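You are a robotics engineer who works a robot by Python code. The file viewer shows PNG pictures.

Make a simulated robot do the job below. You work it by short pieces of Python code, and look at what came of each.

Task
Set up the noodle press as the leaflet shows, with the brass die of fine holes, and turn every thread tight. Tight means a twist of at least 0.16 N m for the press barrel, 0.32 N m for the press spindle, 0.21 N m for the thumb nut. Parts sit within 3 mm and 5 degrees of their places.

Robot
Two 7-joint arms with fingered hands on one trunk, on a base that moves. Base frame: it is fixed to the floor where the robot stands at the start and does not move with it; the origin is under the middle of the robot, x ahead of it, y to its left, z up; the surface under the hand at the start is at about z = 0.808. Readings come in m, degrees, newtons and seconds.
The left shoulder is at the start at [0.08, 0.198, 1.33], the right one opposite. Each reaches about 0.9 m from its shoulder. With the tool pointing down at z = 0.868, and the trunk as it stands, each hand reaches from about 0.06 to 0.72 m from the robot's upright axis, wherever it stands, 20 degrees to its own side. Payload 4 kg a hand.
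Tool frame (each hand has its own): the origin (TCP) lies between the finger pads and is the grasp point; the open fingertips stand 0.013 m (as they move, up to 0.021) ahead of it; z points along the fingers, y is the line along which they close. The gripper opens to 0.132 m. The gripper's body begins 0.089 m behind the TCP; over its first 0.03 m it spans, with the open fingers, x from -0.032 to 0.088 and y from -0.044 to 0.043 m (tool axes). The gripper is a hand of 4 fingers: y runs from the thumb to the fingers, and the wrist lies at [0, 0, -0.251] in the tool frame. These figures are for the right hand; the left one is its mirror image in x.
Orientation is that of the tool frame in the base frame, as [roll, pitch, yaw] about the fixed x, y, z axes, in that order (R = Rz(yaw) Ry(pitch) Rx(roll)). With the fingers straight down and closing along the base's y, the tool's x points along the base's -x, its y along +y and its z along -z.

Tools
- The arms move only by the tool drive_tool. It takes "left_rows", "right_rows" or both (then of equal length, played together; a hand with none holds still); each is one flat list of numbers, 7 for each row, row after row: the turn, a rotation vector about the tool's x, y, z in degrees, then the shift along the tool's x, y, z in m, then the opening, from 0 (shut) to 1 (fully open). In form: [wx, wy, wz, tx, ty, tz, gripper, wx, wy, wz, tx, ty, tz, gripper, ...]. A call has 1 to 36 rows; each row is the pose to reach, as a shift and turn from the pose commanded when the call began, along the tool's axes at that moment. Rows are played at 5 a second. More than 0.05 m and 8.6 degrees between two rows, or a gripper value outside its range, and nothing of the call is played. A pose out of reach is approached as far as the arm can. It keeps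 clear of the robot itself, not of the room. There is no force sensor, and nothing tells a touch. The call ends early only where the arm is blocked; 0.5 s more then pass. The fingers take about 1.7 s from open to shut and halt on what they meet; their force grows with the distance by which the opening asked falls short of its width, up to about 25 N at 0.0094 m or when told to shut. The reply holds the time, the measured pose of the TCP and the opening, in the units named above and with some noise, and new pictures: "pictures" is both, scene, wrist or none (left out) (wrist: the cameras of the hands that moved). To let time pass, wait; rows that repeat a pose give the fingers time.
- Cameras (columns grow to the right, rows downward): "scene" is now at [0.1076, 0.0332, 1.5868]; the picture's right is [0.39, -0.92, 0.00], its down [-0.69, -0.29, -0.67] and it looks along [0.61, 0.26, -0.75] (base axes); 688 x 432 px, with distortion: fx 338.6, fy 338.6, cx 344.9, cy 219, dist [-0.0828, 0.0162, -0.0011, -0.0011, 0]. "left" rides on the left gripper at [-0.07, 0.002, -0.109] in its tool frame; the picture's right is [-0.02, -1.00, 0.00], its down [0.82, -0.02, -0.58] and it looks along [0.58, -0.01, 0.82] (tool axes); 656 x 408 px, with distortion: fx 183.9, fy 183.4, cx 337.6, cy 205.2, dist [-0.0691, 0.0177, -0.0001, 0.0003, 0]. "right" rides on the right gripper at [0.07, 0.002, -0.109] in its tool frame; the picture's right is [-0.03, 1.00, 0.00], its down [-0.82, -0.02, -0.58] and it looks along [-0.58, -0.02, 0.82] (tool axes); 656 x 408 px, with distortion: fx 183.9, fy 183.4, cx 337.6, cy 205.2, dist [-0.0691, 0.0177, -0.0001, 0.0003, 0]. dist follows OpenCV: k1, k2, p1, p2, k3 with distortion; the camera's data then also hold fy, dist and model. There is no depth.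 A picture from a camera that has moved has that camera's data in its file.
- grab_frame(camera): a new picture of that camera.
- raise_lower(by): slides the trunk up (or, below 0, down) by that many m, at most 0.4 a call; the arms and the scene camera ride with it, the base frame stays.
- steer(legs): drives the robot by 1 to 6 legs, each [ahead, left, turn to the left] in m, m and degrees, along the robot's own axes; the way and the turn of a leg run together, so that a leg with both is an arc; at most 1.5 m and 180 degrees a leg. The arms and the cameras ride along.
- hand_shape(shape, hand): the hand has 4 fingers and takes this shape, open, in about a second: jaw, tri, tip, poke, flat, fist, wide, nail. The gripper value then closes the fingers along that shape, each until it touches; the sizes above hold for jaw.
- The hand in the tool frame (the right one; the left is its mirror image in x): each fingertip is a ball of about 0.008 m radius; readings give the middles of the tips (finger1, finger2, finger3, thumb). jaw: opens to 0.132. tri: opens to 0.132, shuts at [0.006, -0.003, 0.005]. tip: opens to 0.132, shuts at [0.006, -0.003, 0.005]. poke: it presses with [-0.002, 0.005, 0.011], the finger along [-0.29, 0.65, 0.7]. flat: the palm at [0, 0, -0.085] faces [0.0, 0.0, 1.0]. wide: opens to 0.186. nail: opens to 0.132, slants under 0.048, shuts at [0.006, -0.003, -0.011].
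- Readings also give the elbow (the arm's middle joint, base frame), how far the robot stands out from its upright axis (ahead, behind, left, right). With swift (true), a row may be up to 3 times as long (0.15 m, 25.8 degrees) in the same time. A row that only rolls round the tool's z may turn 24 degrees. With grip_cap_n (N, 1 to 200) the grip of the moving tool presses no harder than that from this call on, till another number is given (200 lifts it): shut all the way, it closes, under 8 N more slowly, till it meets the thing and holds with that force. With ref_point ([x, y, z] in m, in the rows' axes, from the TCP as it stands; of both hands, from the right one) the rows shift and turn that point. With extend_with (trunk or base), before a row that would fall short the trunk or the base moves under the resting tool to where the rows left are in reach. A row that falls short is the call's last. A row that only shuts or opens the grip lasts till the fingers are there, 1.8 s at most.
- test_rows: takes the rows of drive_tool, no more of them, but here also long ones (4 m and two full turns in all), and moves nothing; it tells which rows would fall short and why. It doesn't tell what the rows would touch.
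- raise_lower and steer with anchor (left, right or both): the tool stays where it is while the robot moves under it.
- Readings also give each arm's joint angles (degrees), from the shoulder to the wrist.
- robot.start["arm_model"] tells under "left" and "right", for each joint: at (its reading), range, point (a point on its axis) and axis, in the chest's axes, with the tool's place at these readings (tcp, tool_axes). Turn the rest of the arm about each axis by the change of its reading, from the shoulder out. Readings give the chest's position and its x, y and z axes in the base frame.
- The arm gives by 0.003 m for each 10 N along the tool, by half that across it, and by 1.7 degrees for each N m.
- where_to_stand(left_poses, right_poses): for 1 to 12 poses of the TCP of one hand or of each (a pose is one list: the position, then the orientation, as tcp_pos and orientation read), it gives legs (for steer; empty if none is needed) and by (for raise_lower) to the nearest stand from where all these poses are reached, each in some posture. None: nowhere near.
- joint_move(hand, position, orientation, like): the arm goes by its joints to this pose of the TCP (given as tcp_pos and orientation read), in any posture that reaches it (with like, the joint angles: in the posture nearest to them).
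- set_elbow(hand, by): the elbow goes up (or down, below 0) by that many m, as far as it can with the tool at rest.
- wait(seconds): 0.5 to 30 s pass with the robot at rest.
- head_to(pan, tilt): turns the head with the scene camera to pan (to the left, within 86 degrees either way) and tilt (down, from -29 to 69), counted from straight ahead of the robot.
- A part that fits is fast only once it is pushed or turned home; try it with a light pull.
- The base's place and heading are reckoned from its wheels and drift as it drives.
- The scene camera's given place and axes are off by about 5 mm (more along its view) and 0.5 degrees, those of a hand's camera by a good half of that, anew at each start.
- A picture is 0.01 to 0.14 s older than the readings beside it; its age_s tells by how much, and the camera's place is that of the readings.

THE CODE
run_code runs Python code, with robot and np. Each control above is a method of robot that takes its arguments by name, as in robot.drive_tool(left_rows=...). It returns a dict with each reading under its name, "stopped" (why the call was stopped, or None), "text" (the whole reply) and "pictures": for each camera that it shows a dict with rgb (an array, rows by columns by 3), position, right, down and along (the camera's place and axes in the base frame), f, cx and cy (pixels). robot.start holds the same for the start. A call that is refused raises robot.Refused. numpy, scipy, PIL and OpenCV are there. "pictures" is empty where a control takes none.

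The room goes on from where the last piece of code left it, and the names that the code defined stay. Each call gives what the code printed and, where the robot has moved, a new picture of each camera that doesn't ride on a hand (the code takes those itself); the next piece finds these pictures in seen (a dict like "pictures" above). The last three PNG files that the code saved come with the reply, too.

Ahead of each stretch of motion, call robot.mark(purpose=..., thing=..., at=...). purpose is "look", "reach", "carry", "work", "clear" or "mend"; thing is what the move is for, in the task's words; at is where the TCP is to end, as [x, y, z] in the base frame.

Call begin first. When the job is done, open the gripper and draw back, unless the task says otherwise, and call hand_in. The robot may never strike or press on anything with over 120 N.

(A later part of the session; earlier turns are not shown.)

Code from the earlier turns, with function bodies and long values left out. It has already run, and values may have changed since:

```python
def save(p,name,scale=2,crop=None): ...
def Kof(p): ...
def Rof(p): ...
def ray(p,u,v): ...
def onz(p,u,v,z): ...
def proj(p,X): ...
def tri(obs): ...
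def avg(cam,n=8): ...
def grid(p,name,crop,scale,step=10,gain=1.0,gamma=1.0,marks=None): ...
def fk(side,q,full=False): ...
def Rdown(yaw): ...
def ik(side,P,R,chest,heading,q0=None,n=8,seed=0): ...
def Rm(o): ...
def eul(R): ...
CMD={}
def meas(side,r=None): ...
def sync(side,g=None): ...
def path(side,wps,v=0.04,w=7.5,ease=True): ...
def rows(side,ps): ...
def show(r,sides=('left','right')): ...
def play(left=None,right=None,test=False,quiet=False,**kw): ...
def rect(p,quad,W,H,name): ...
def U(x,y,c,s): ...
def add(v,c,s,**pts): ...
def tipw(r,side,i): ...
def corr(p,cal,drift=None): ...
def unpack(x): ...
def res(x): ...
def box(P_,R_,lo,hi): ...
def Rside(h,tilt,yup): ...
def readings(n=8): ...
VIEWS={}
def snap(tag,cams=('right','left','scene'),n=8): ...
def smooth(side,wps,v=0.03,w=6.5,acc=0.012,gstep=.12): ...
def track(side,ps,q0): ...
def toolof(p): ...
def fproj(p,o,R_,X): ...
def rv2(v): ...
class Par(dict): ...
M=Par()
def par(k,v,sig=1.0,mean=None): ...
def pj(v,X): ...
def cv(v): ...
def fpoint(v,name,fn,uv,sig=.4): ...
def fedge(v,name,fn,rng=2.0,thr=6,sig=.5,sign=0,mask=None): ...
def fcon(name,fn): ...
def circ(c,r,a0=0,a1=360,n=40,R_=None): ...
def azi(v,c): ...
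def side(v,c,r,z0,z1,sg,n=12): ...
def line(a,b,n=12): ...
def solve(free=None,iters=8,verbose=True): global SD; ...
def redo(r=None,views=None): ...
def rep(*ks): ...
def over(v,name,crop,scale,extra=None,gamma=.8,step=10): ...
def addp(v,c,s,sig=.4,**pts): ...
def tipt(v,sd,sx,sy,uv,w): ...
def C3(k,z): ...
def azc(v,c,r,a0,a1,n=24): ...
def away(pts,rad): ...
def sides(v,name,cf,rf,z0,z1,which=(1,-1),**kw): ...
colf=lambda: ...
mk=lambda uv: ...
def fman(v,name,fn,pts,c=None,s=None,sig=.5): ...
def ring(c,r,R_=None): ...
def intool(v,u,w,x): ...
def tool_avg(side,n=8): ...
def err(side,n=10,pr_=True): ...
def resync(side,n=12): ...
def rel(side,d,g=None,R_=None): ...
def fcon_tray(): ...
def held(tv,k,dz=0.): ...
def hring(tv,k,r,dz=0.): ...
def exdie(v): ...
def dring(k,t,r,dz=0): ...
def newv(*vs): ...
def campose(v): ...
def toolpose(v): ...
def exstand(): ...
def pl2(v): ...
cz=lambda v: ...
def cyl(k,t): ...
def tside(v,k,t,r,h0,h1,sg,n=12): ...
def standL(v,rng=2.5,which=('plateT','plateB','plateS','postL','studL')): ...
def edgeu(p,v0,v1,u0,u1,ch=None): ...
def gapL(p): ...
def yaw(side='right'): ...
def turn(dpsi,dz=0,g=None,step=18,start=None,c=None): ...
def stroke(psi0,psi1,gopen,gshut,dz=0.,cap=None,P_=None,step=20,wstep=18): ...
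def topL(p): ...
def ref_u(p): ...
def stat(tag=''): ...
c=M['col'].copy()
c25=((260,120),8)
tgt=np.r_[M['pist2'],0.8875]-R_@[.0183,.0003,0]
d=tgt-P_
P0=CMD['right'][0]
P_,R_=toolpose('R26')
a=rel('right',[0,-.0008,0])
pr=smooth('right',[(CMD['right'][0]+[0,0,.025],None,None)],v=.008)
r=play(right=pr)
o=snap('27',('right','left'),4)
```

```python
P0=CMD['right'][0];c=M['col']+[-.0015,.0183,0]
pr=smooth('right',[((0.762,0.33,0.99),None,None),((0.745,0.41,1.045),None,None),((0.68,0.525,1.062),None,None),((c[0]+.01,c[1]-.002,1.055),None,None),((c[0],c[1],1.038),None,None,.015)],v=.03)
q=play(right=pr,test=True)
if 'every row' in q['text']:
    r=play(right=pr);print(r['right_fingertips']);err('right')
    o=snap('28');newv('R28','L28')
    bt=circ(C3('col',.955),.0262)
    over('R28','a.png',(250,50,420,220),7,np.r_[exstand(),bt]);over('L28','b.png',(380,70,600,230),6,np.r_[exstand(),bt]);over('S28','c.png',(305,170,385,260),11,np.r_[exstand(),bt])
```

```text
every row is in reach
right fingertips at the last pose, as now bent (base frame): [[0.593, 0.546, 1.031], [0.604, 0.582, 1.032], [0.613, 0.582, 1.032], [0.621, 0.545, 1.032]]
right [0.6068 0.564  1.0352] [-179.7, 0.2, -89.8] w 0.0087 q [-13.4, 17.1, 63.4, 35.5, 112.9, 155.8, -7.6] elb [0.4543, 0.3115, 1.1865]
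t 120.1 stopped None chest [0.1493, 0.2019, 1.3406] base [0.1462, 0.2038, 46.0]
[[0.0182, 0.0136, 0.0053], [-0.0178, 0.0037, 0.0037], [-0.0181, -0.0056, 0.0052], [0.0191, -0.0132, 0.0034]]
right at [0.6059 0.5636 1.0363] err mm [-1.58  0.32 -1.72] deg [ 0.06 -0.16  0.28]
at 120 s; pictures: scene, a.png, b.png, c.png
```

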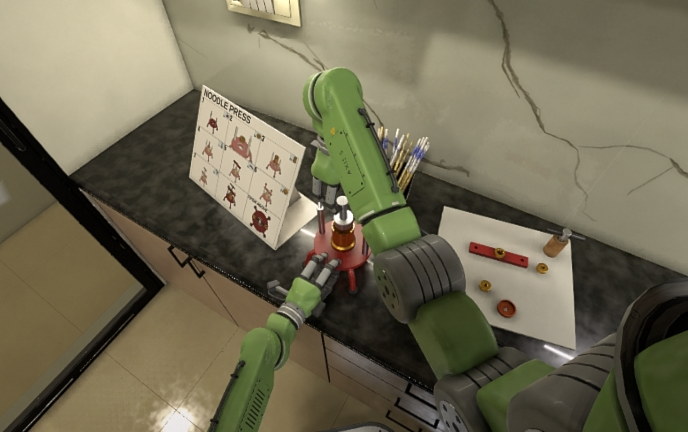

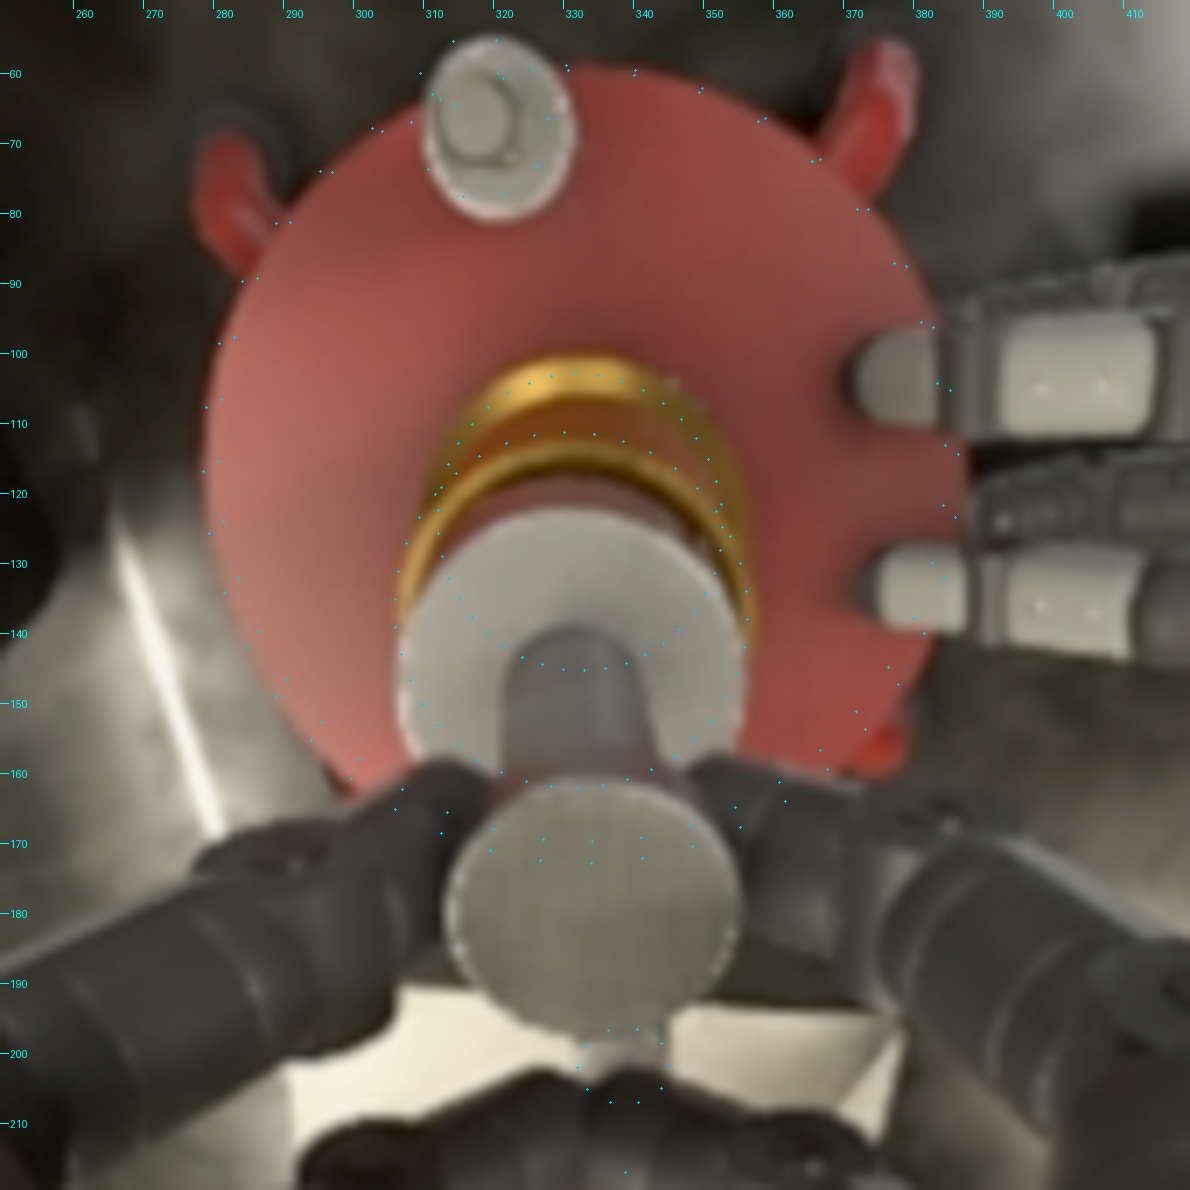

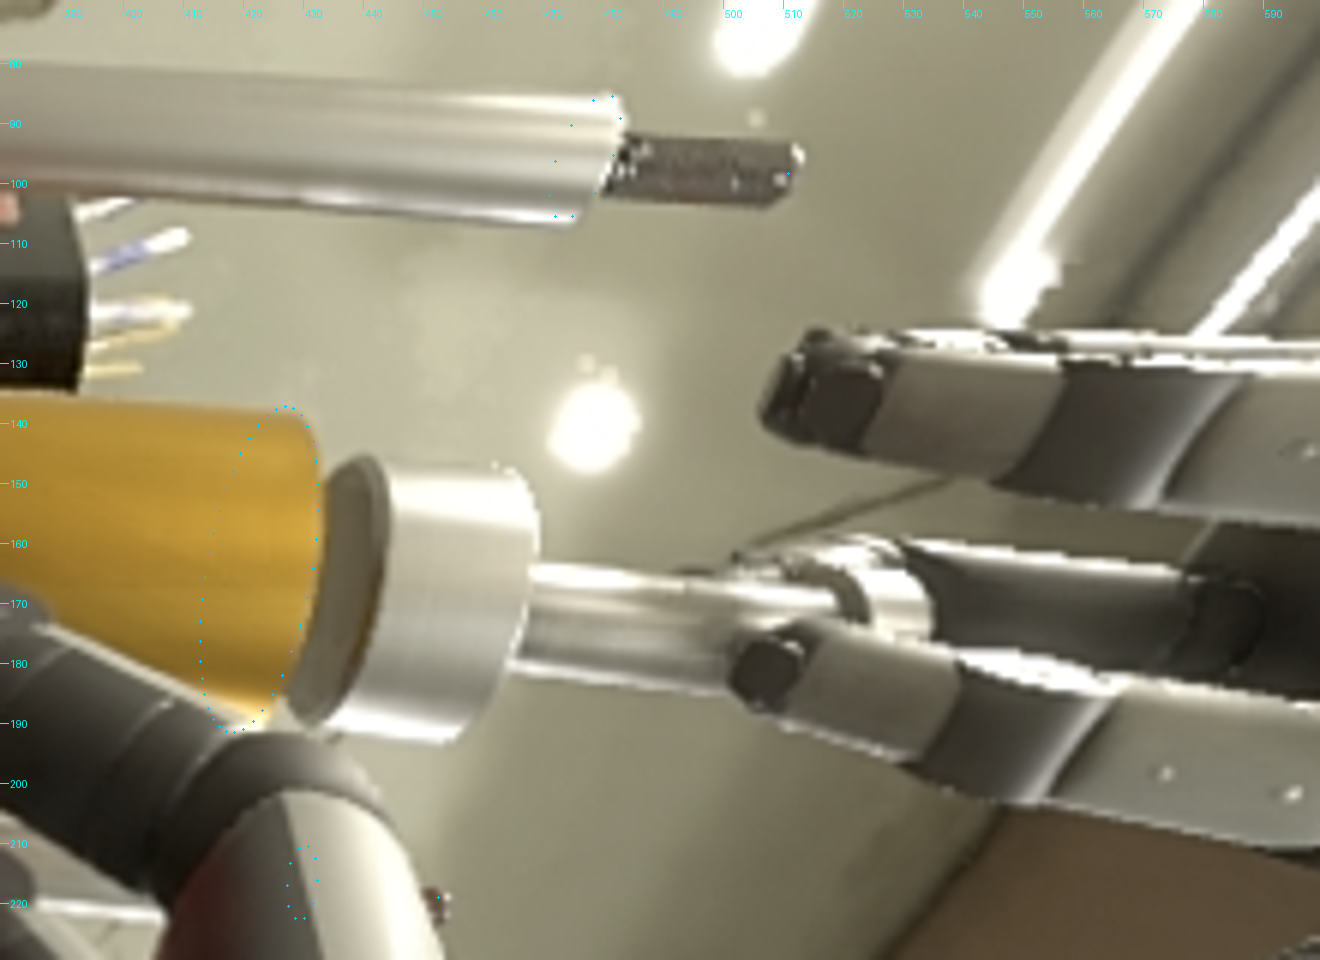

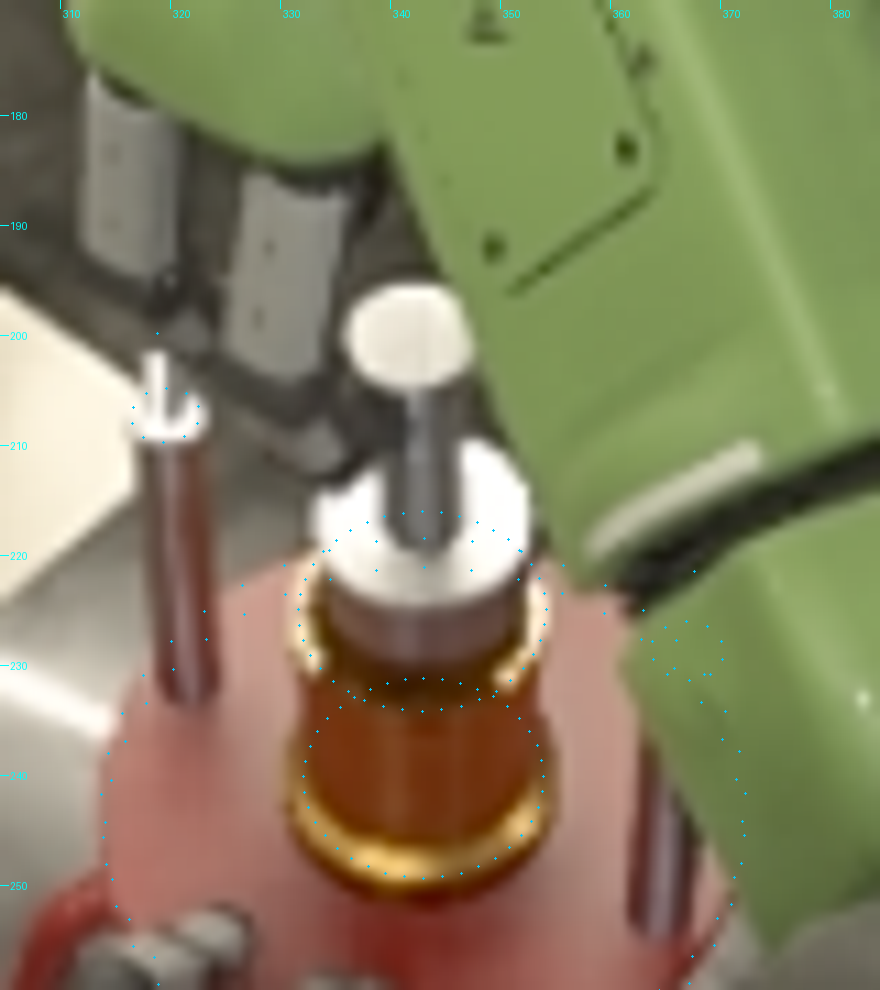

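```python
par('pb',[0.609,0.545,0.965],.01);par('pt',[0,0],.2);par('zbar',.9555,.002);par('hp',[.0205,.0833,.002],.001);par('rstem',.008,.002)
c28=((250,50),7);l28=((380,70),6)
fman('R28','barT',lambda:ring(C3('col',M['zbar'][0]),M['rbar'][0]),[(570,438),(490,465),(430,520),(400,610),(650,462),(715,520),(755,620)],*c28)
fman('R28','pB',lambda:dring('pb','pt',M['rpis'][0],M['hp'][0]),[(570,508),(480,532),(420,590),(397,680),(412,750),(660,532),(722,590),(748,680),(738,745)],*c28)
fman('R28','pC',lambda:dring('pb','pt',M['rcap'][0],M['hp'][1]),[(595,778),(510,805),(460,860),(446,920),(470,985),(530,1028),(670,1020),(720,975),(742,910),(720,840),(670,797)],*c28)
fedge('R28','plateT',lambda:circ(C3('col',M['plate'][0]),M['plate'][2],n=90),3,8,mask=lambda uv:(uv[:,1]<158)&~((uv[:,0]>378)&(uv[:,1]>92))&away([(320,62),(288,82),(369,72)],12)(uv))
fman('L28','barT',lambda:ring(C3('col',M['zbar'][0]),M['rbar'][0]),[(300,417),(320,455),(326,520),(315,610),(290,680),(262,725)],*l28)
fman('L28','p0',lambda:dring('pb','pt',M['rpis'][0],M['hp'][2]),[(385,480),(388,540),(378,620),(350,695),(325,724)],*l28)
fman('L28','pB',lambda:dring('pb','pt',M['rpis'][0],M['hp'][0]-.001),[(525,478),(541,530),(530,600),(500,680),(455,740)],*l28)
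fman('L28','pC',lambda:dring('pb','pt',M['rcap'][0],M['hp'][1]),[(900,550),(925,580),(935,620)],*l28,sig=1)
fman('L28','s1',lambda:tside('L28','pb','pt',M['rpis'][0],0,.02,-1),[(400,462),(500,469)],*l28);fman('L28','s2',lambda:tside('L28','pb','pt',M['rpis'][0],0,.02,1),[(340,730),(440,743)],*l28)
fman('L28','s3',lambda:tside('L28','pb','pt',M['rstem'][0],.02,.07,-1),[(550,564),(680,575)],*l28);fman('L28','s4',lambda:tside('L28','pb','pt',M['rstem'][0],.02,.07,1),[(520,675),(700,693)],*l28)
standL('L28');sides('L28','barS',colf,lambda:M['rbar'][0],.905,.948,which=(-1,),rng=2.5)
loc=['pb','pt','zbar','hp','rstem','pvR28','pvL28']
solve(free=loc,verbose=False);redo(1.5,('R28','L28'));solve(free=loc);rep(*loc)
print(M['pb']-C3('col',M['zbar'][0]),np.degrees(M['pt']),toolpose('R28')[0])
over('R28','a.png',(250,50,420,220),6);over('L28','b.png',(330,60,560,230),6)
```

```text
bad: [(('L28', 'pC'), 2.41), (('L28', 's1'), 1.4), (('L28', 's2'), 0.83)]
pb [0.6098 0.5443 0.9664] +- [0.34 0.23 0.66]
pt [ 0.0055 -0.0569] +- [4.46 4.17]
zbar [0.9551] +- [0.24]
hp [0.0219 0.083  0.0009] +- [0.63 0.7  0.63]
rstem [0.0089] +- [0.26]
pvR28 [-0.     -0.0002 -0.0001 -0.0006 -0.0009 -0.0001] +- [0.93 0.95 0.99 0.29 0.31 0.45]
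pvL28 [ 0.0005 -0.0001  0.0003  0.0003 -0.0018  0.0019] +- [0.97 0.9  0.79 0.15 0.21 0.2 ]
[ 0.0007 -0.0007  0.0113] [ 0.3171 -3.2582] [0.6066 0.5628 1.0358]
at 120 s; pictures: a.png, b.png
```

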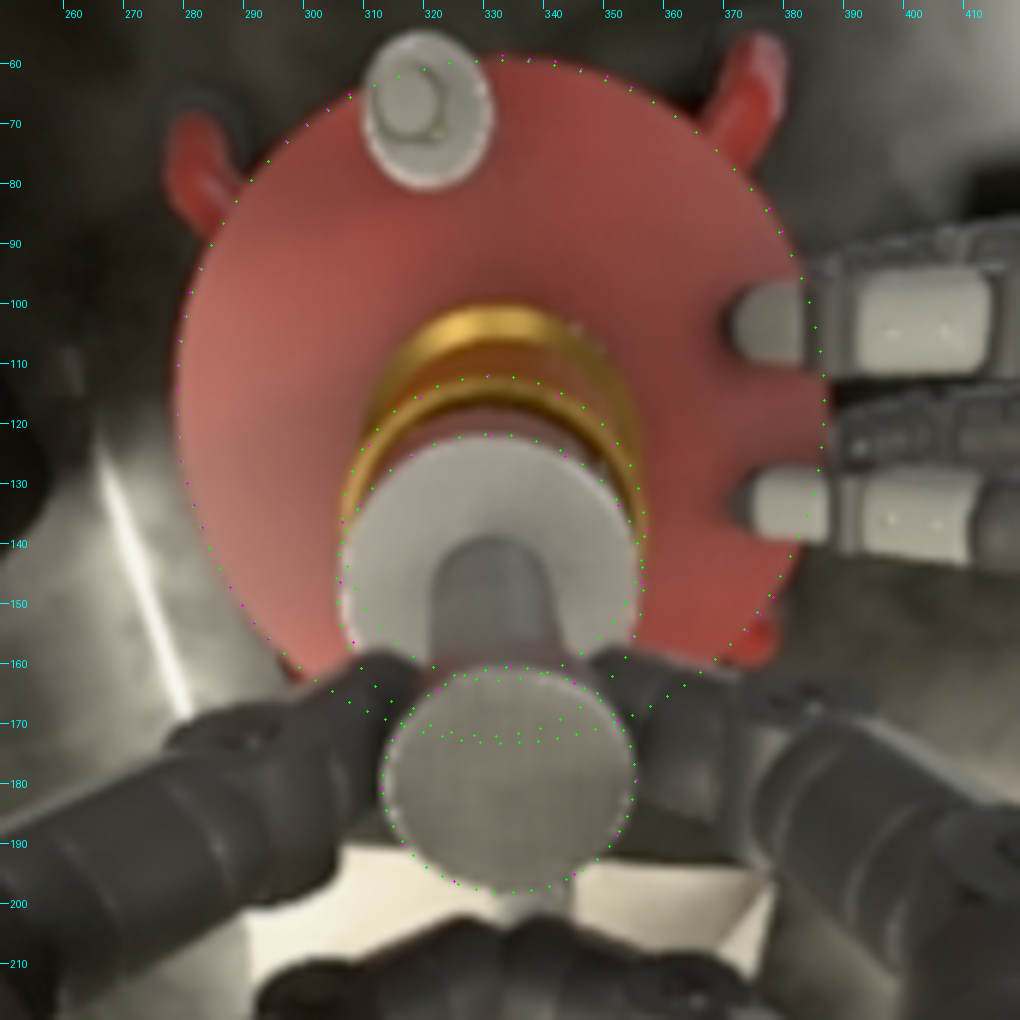

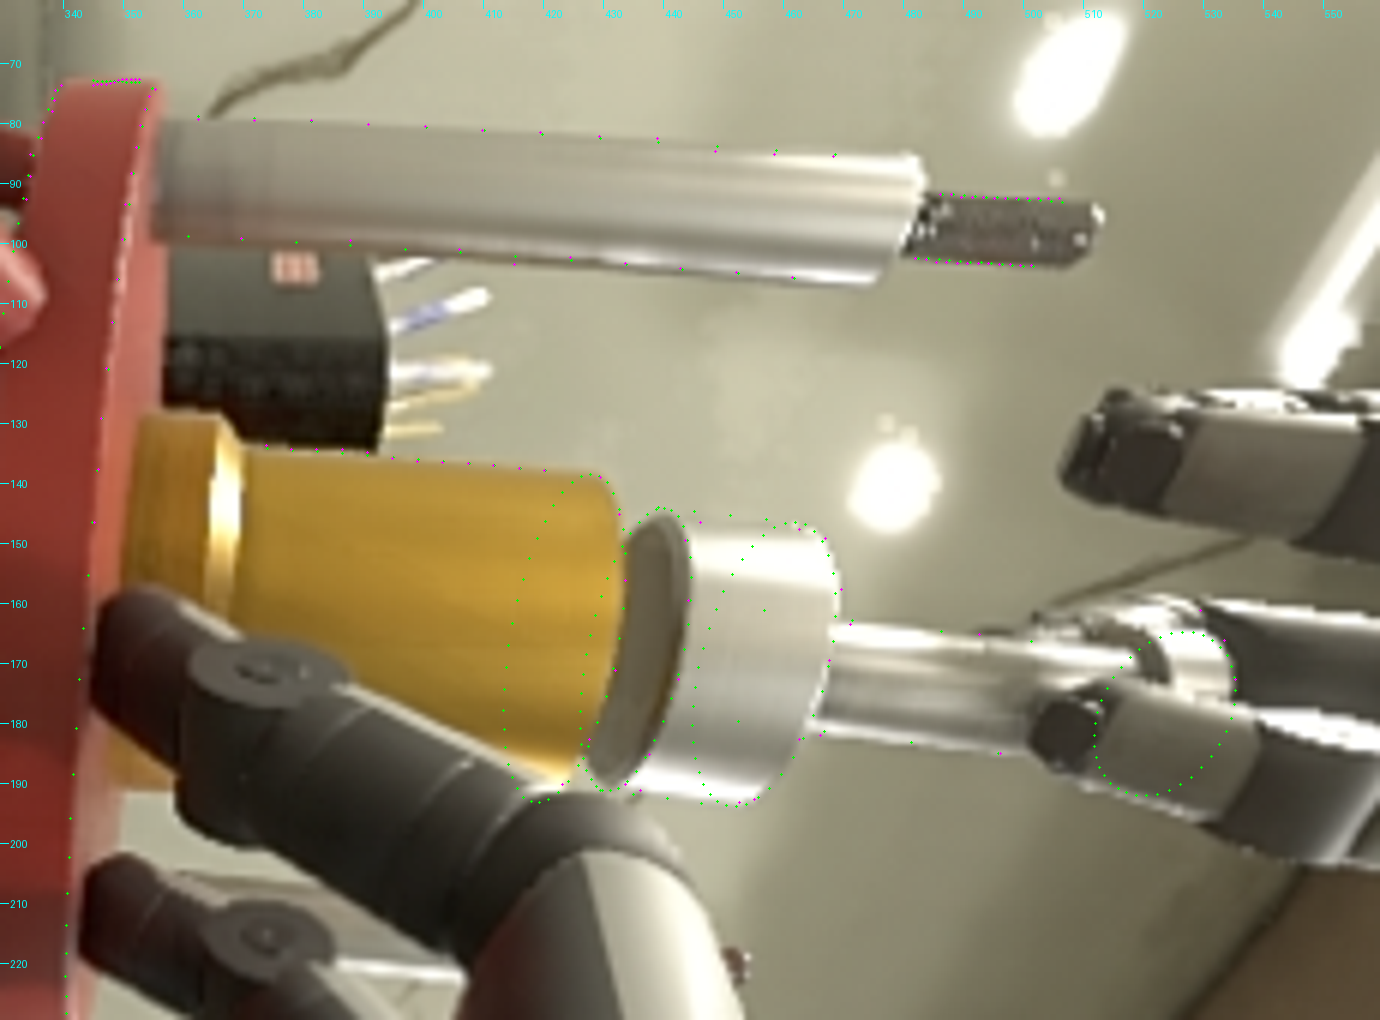

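```python
def about(dR,piv_true,tool_true,shift):
    "commanded pose that turns the held thing by dR about piv and shifts it"
    P0,R0_,g=CMD['right'];return (P0+(piv_true+dR@(tool_true-piv_true)-tool_true)+np.array(shift),dR@R0_,g)
dR=rv2(-np.r_[M['pt'],0]);off=(C3('col',0)-np.r_[M['pb'][:2],0])
a=about(dR,M['pb'],toolpose('R28')[0],off+[0,0,-.004])
pr=smooth('right',[a+(.003,),(a[0]+[0,0,-.019],None,None,.006)],v=.006)
r=play(right=pr);print(r['right_fingertips']);err('right')
o=snap('29',('right','left'),4);newv('R29','L29')
grid(o['right'],'a.png',(250,60,420,230),6,gamma=.8);grid(o['left'],'b.png',(330,60,560,230),6,gamma=.8)
```

```text
right [0.6113 0.5656 1.0129] [176.9, -0.4, -89.8] w 0.0087 q [-11.8, 19.1, 59.6, 33.0, 120.7, 150.0, -3.1] elb [0.4661, 0.3144, 1.1859]
t 121.8 stopped None chest [0.1501, 0.2029, 1.3426] base [0.1462, 0.2038, 46.0]
[[0.0182, 0.0136, 0.0053], [-0.0178, 0.0037, 0.0037], [-0.0181, -0.0056, 0.0052], [0.0191, -0.0132, 0.0034]]
right at [0.6107 0.5658 1.0139] err mm [-0.09  1.45 -1.09] deg [-0.08 -0.14  0.08]
at 122 s; pictures: scene, a.png, b.png
```

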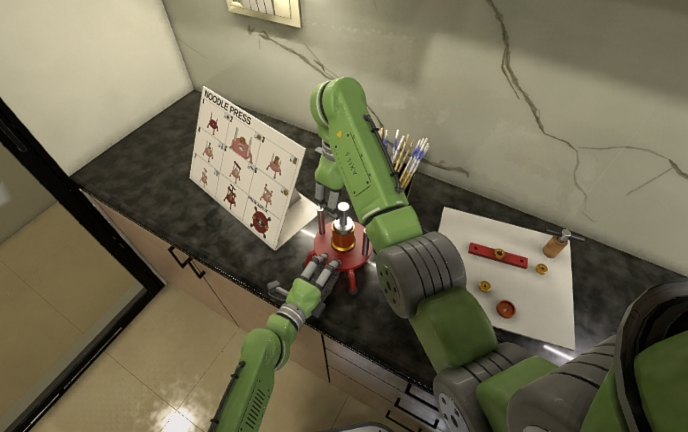

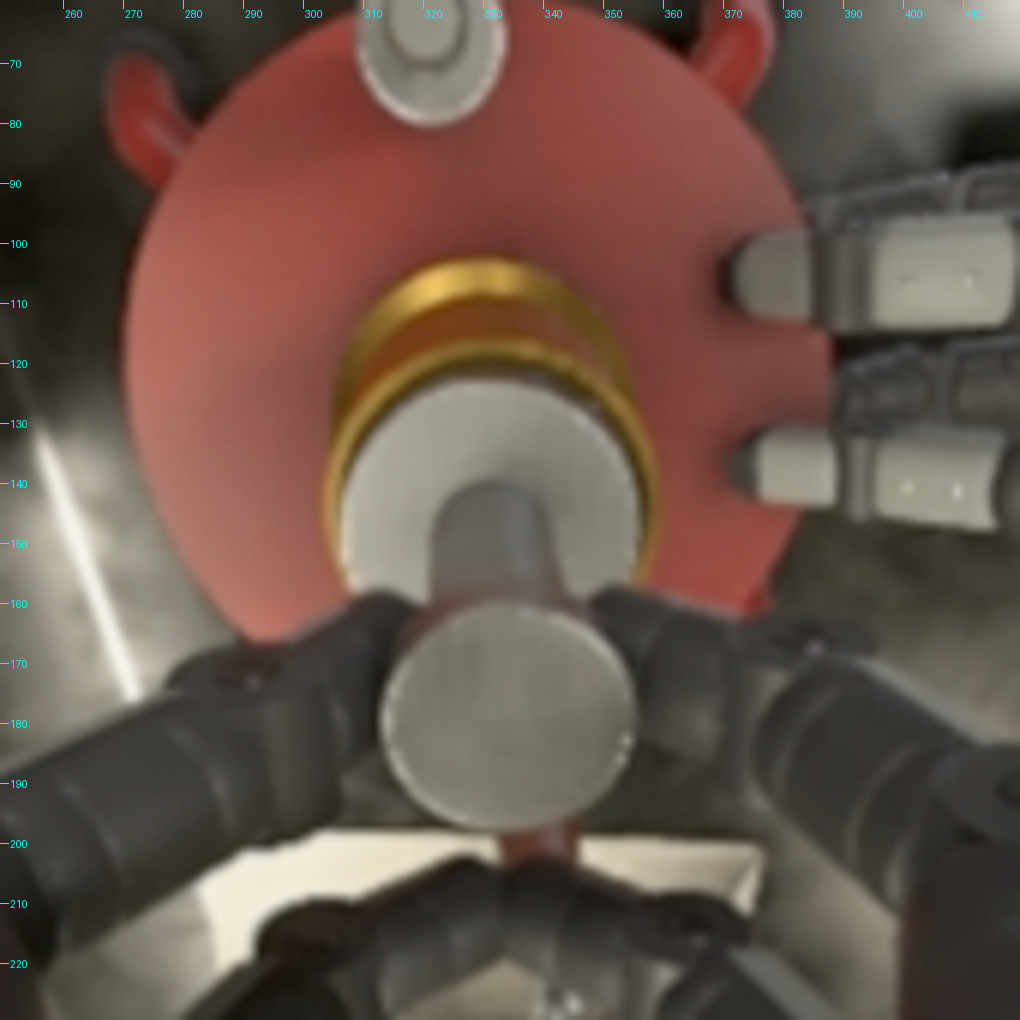

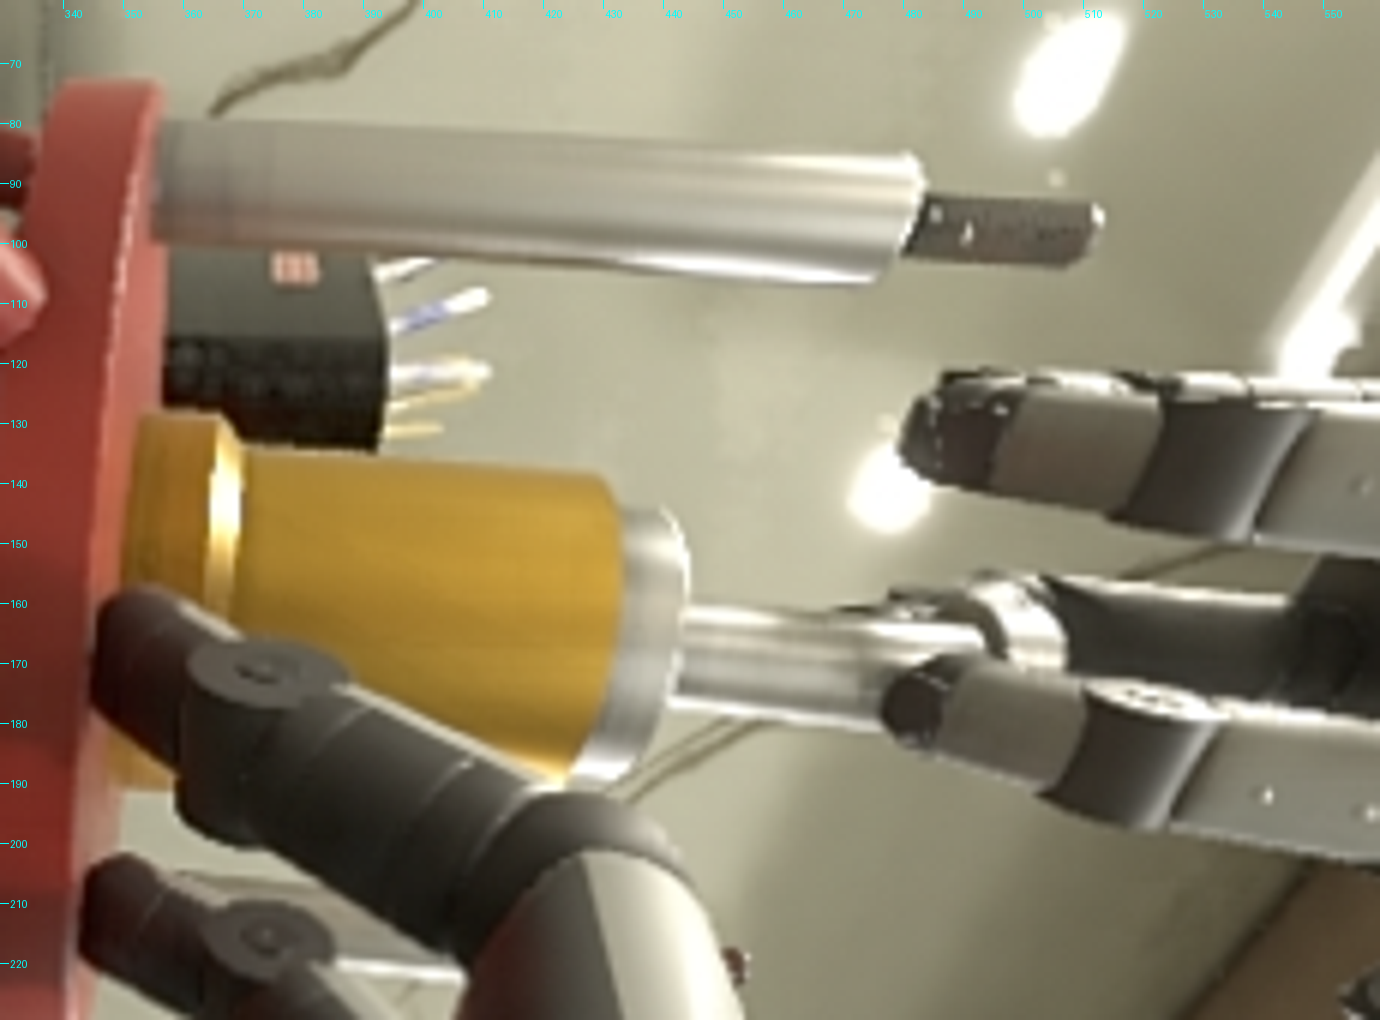

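```python
P0=CMD['right'][0]
pr=smooth('right',[(P0+[0,-.0005,-.038],None,None,.011),(P0+[0,-.0005,-.047],None,None,.004)],v=.01)
r=play(right=pr);print(r['right_fingertips']);err('right')
o=snap('30',('right','left'),4);newv('R30','L30')
grid(o['right'],'a.png',(250,60,420,230),6,gamma=.8);grid(o['left'],'b.png',(330,60,560,230),6,gamma=.8)
```

```text
right [0.6121 0.5641 0.9669] [177.0, -0.4, -89.7] w 0.0087 q [-11.8, 18.1, 51.0, 39.4, 126.5, 142.6, 2.6] elb [0.4618, 0.3079, 1.157]
t 123.8 stopped None chest [0.1501, 0.203, 1.3426] base [0.1462, 0.2038, 46.0]
[[0.0182, 0.0136, 0.0053], [-0.0178, 0.0037, 0.0037], [-0.0181, -0.0056, 0.0052], [0.0191, -0.0132, 0.0034]]
right at [0.6096 0.564  0.9668] err mm [-1.13  0.09 -1.13] deg [-0.11 -0.12  0.17]
at 124 s; pictures: scene, a.png, b.png
```

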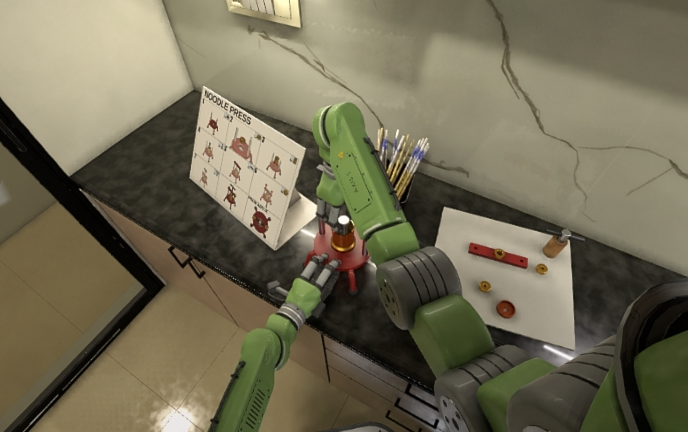

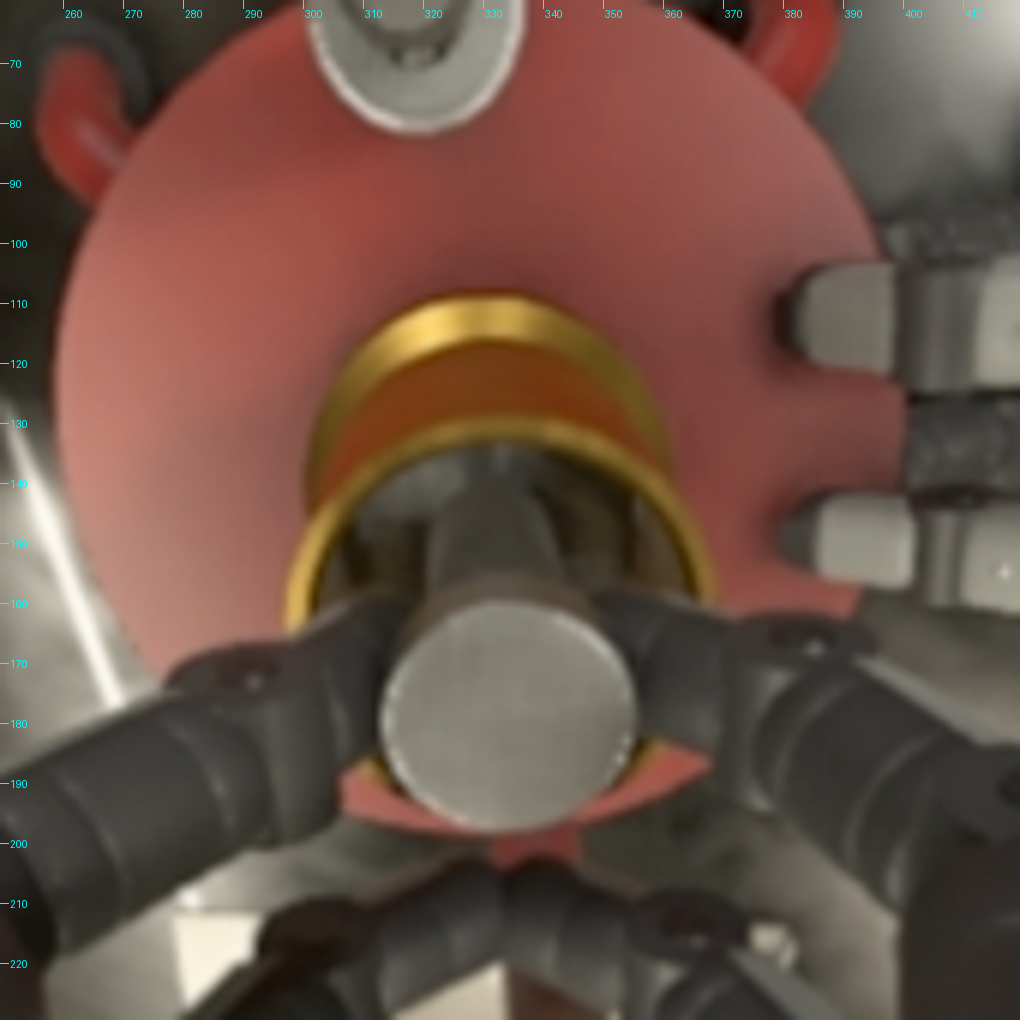

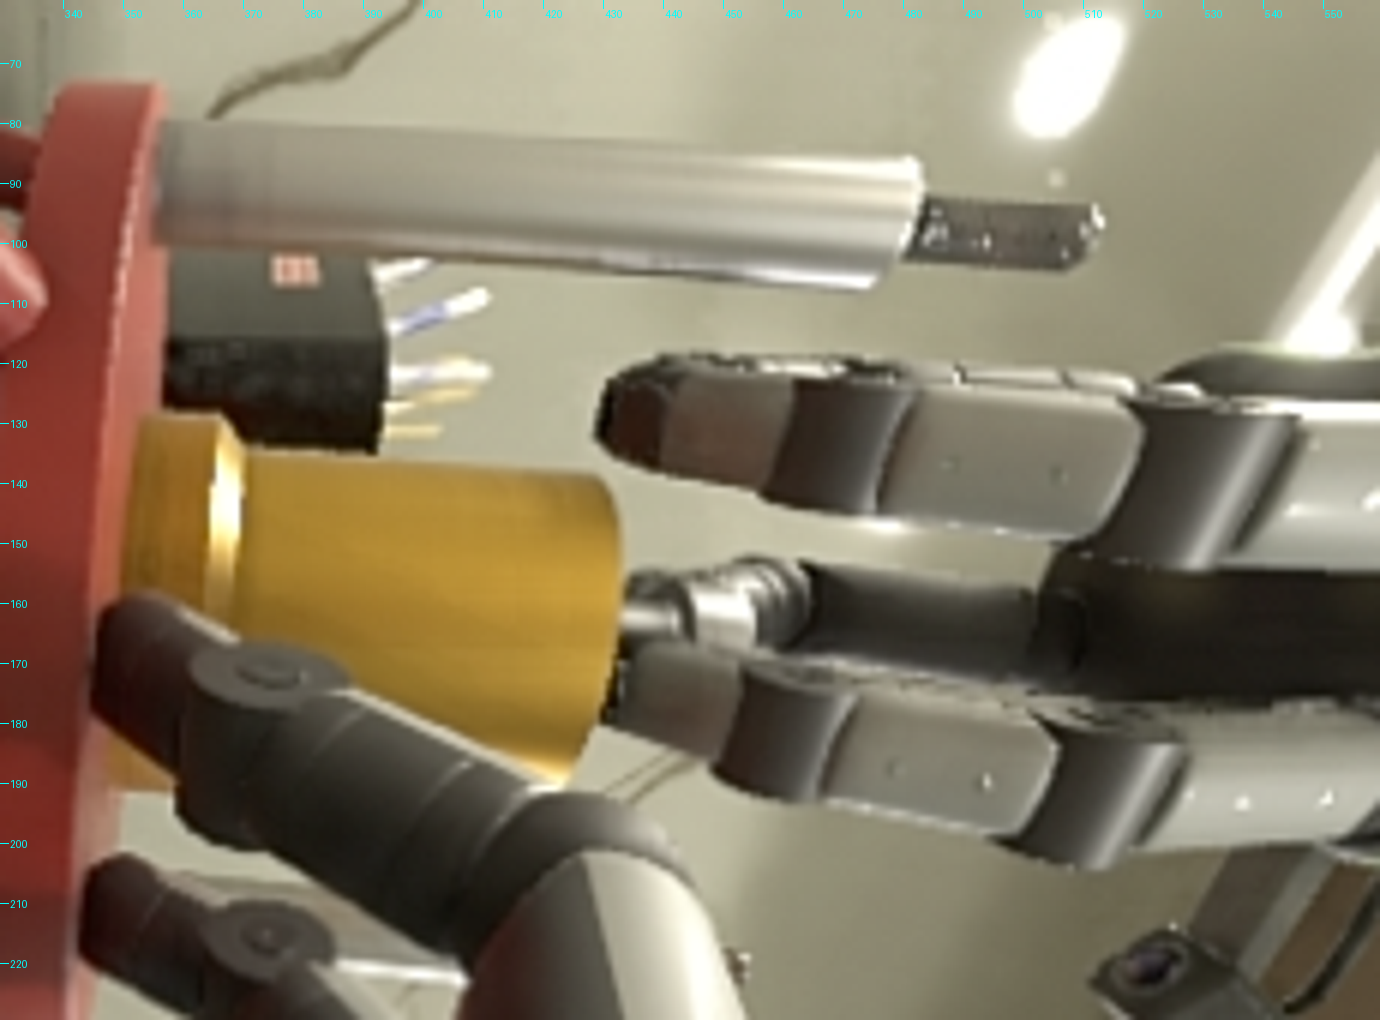

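```python
r=play(right=[rel('right',[0,0,-.0028])]);print(r['right_fingertips']);err('right')
o=snap('31',('right','left'),4);newv('R31','L31')
for v in ('L30','L31'): print(edgeu(VIEWS[v],160,165,450,460,np.array([-1,-1,-1])),edgeu(VIEWS[v],160,165,440,449,np.array([1,1,1])),ref_u(VIEWS[v]))
grid(o['left'],'b.png',(410,130,500,200),12,gamma=.8)
```

```text
right [0.6104 0.564  0.9651] [177.0, -0.4, -89.7] w 0.0086 q [-11.8, 18.2, 50.6, 39.5, 126.8, 142.3, 2.8] elb [0.4633, 0.3082, 1.1565]
t 124.3 stopped None chest [0.15, 0.203, 1.3426] base [0.1462, 0.2038, 46.0]
[[0.0182, 0.0136, 0.0053], [-0.0178, 0.0037, 0.0037], [-0.0181, -0.0056, 0.0052], [0.0194, -0.013, 0.0049]]
right at [0.6102 0.5639 0.9638] err mm [-0.53 -0.02 -1.34] deg [-0.11 -0.18  0.27]
455.2833333333346 445.45000000000124 327.14230769230886
453.36666666666747 443.5166666666675 327.10000000000116
at 124 s; pictures: scene, b.png
```

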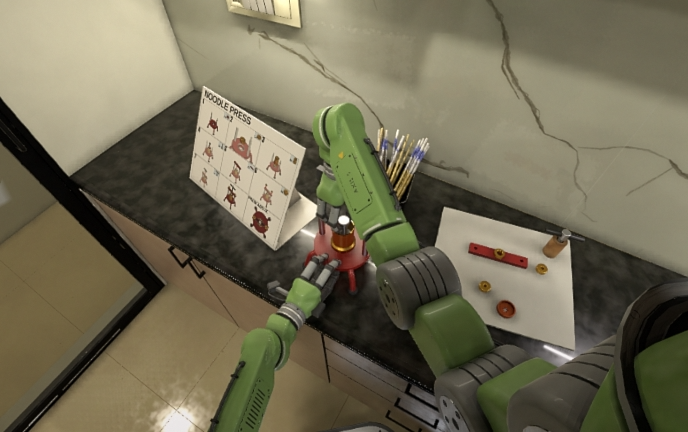

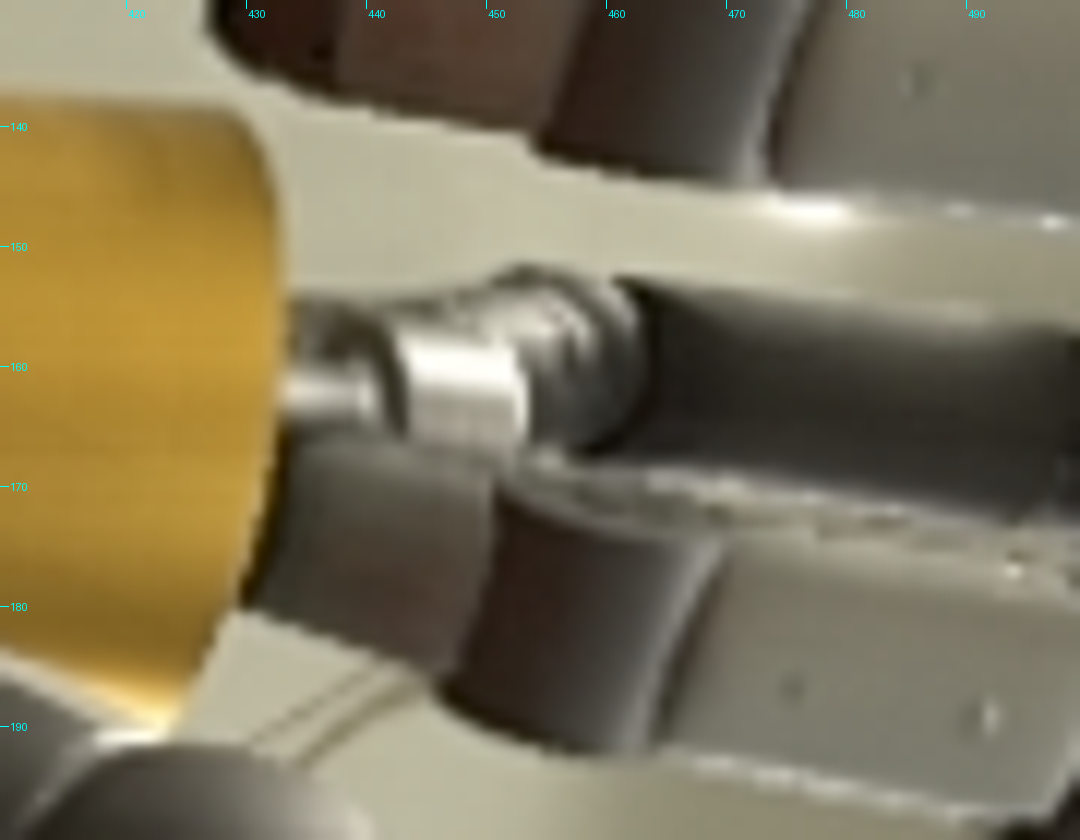

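```python
robot.mark(purpose='clear',thing='piston',at=[0.61,0.564,1.035])
P0,R0_,_=CMD['right']
r=play(right=[(P0,R0_,.16),(P0+[0,0,.005],R0_,.3),(P0+[0,0,.007],R0_,.32)],quiet=True)
P0=CMD['right'][0];Bc=(M['hL']+M['hR'])/2;psiB=np.degrees(np.arctan2(*(M['hL']-M['hR'])[[1,0]]));print(Bc,psiB)
robot.mark(purpose='reach',thing='bridge',at=[Bc[0],Bc[1],0.83])
pr=smooth('right',[(P0+[0,0,.025],None,None,.015),((P0[0],P0[1],1.035),Rdown(90),None),((0.655,0.52,1.045),None,None),((0.76,0.37,1.0),Rdown(98),.40),((0.842,0.225,0.915),Rdown(psiB),.40),((Bc[0],Bc[1],0.87),None,None,.02)],v=.035)
q=play(right=pr,test=True)
if 'every row' in q['text']:
    r=play(right=pr);err('right')
    o=snap('32');newv('R32','L32')
    over('R32','a.png',(240,20,440,270),5,np.r_[M['boss'][None],M['hL'][None],M['hR'][None],M['nut2'][None]])
    over('L32','b.png',(300,50,540,270),5,exstand());over('S32','c.png',(305,180,385,270),11,np.r_[exstand(),bt])
```

```text
[0.8512 0.2074 0.8284] 106.3334813544547
every row is in reach
right fingertips at the last pose, as now bent (base frame): [[0.83, 0.182, 0.865], [0.819, 0.217, 0.865], [0.875, 0.233, 0.865], [0.886, 0.199, 0.865]]
right [0.8537 0.2078 0.8699] [-179.9, 0.2, -73.7] w 0.0526 q [36.6, 13.6, 52.0, 27.4, 142.8, 113.5, -44.2] elb [0.5483, 0.157, 1.1432]
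t 130.6 stopped None chest [0.1486, 0.202, 1.3407] base [0.1462, 0.2038, 46.0]
right at [0.8521 0.2078 0.8695] err mm [ 0.91  0.46 -0.46] deg [ 0.12 -0.    0.05]
at 131 s; pictures: scene, a.png, b.png, c.png
```

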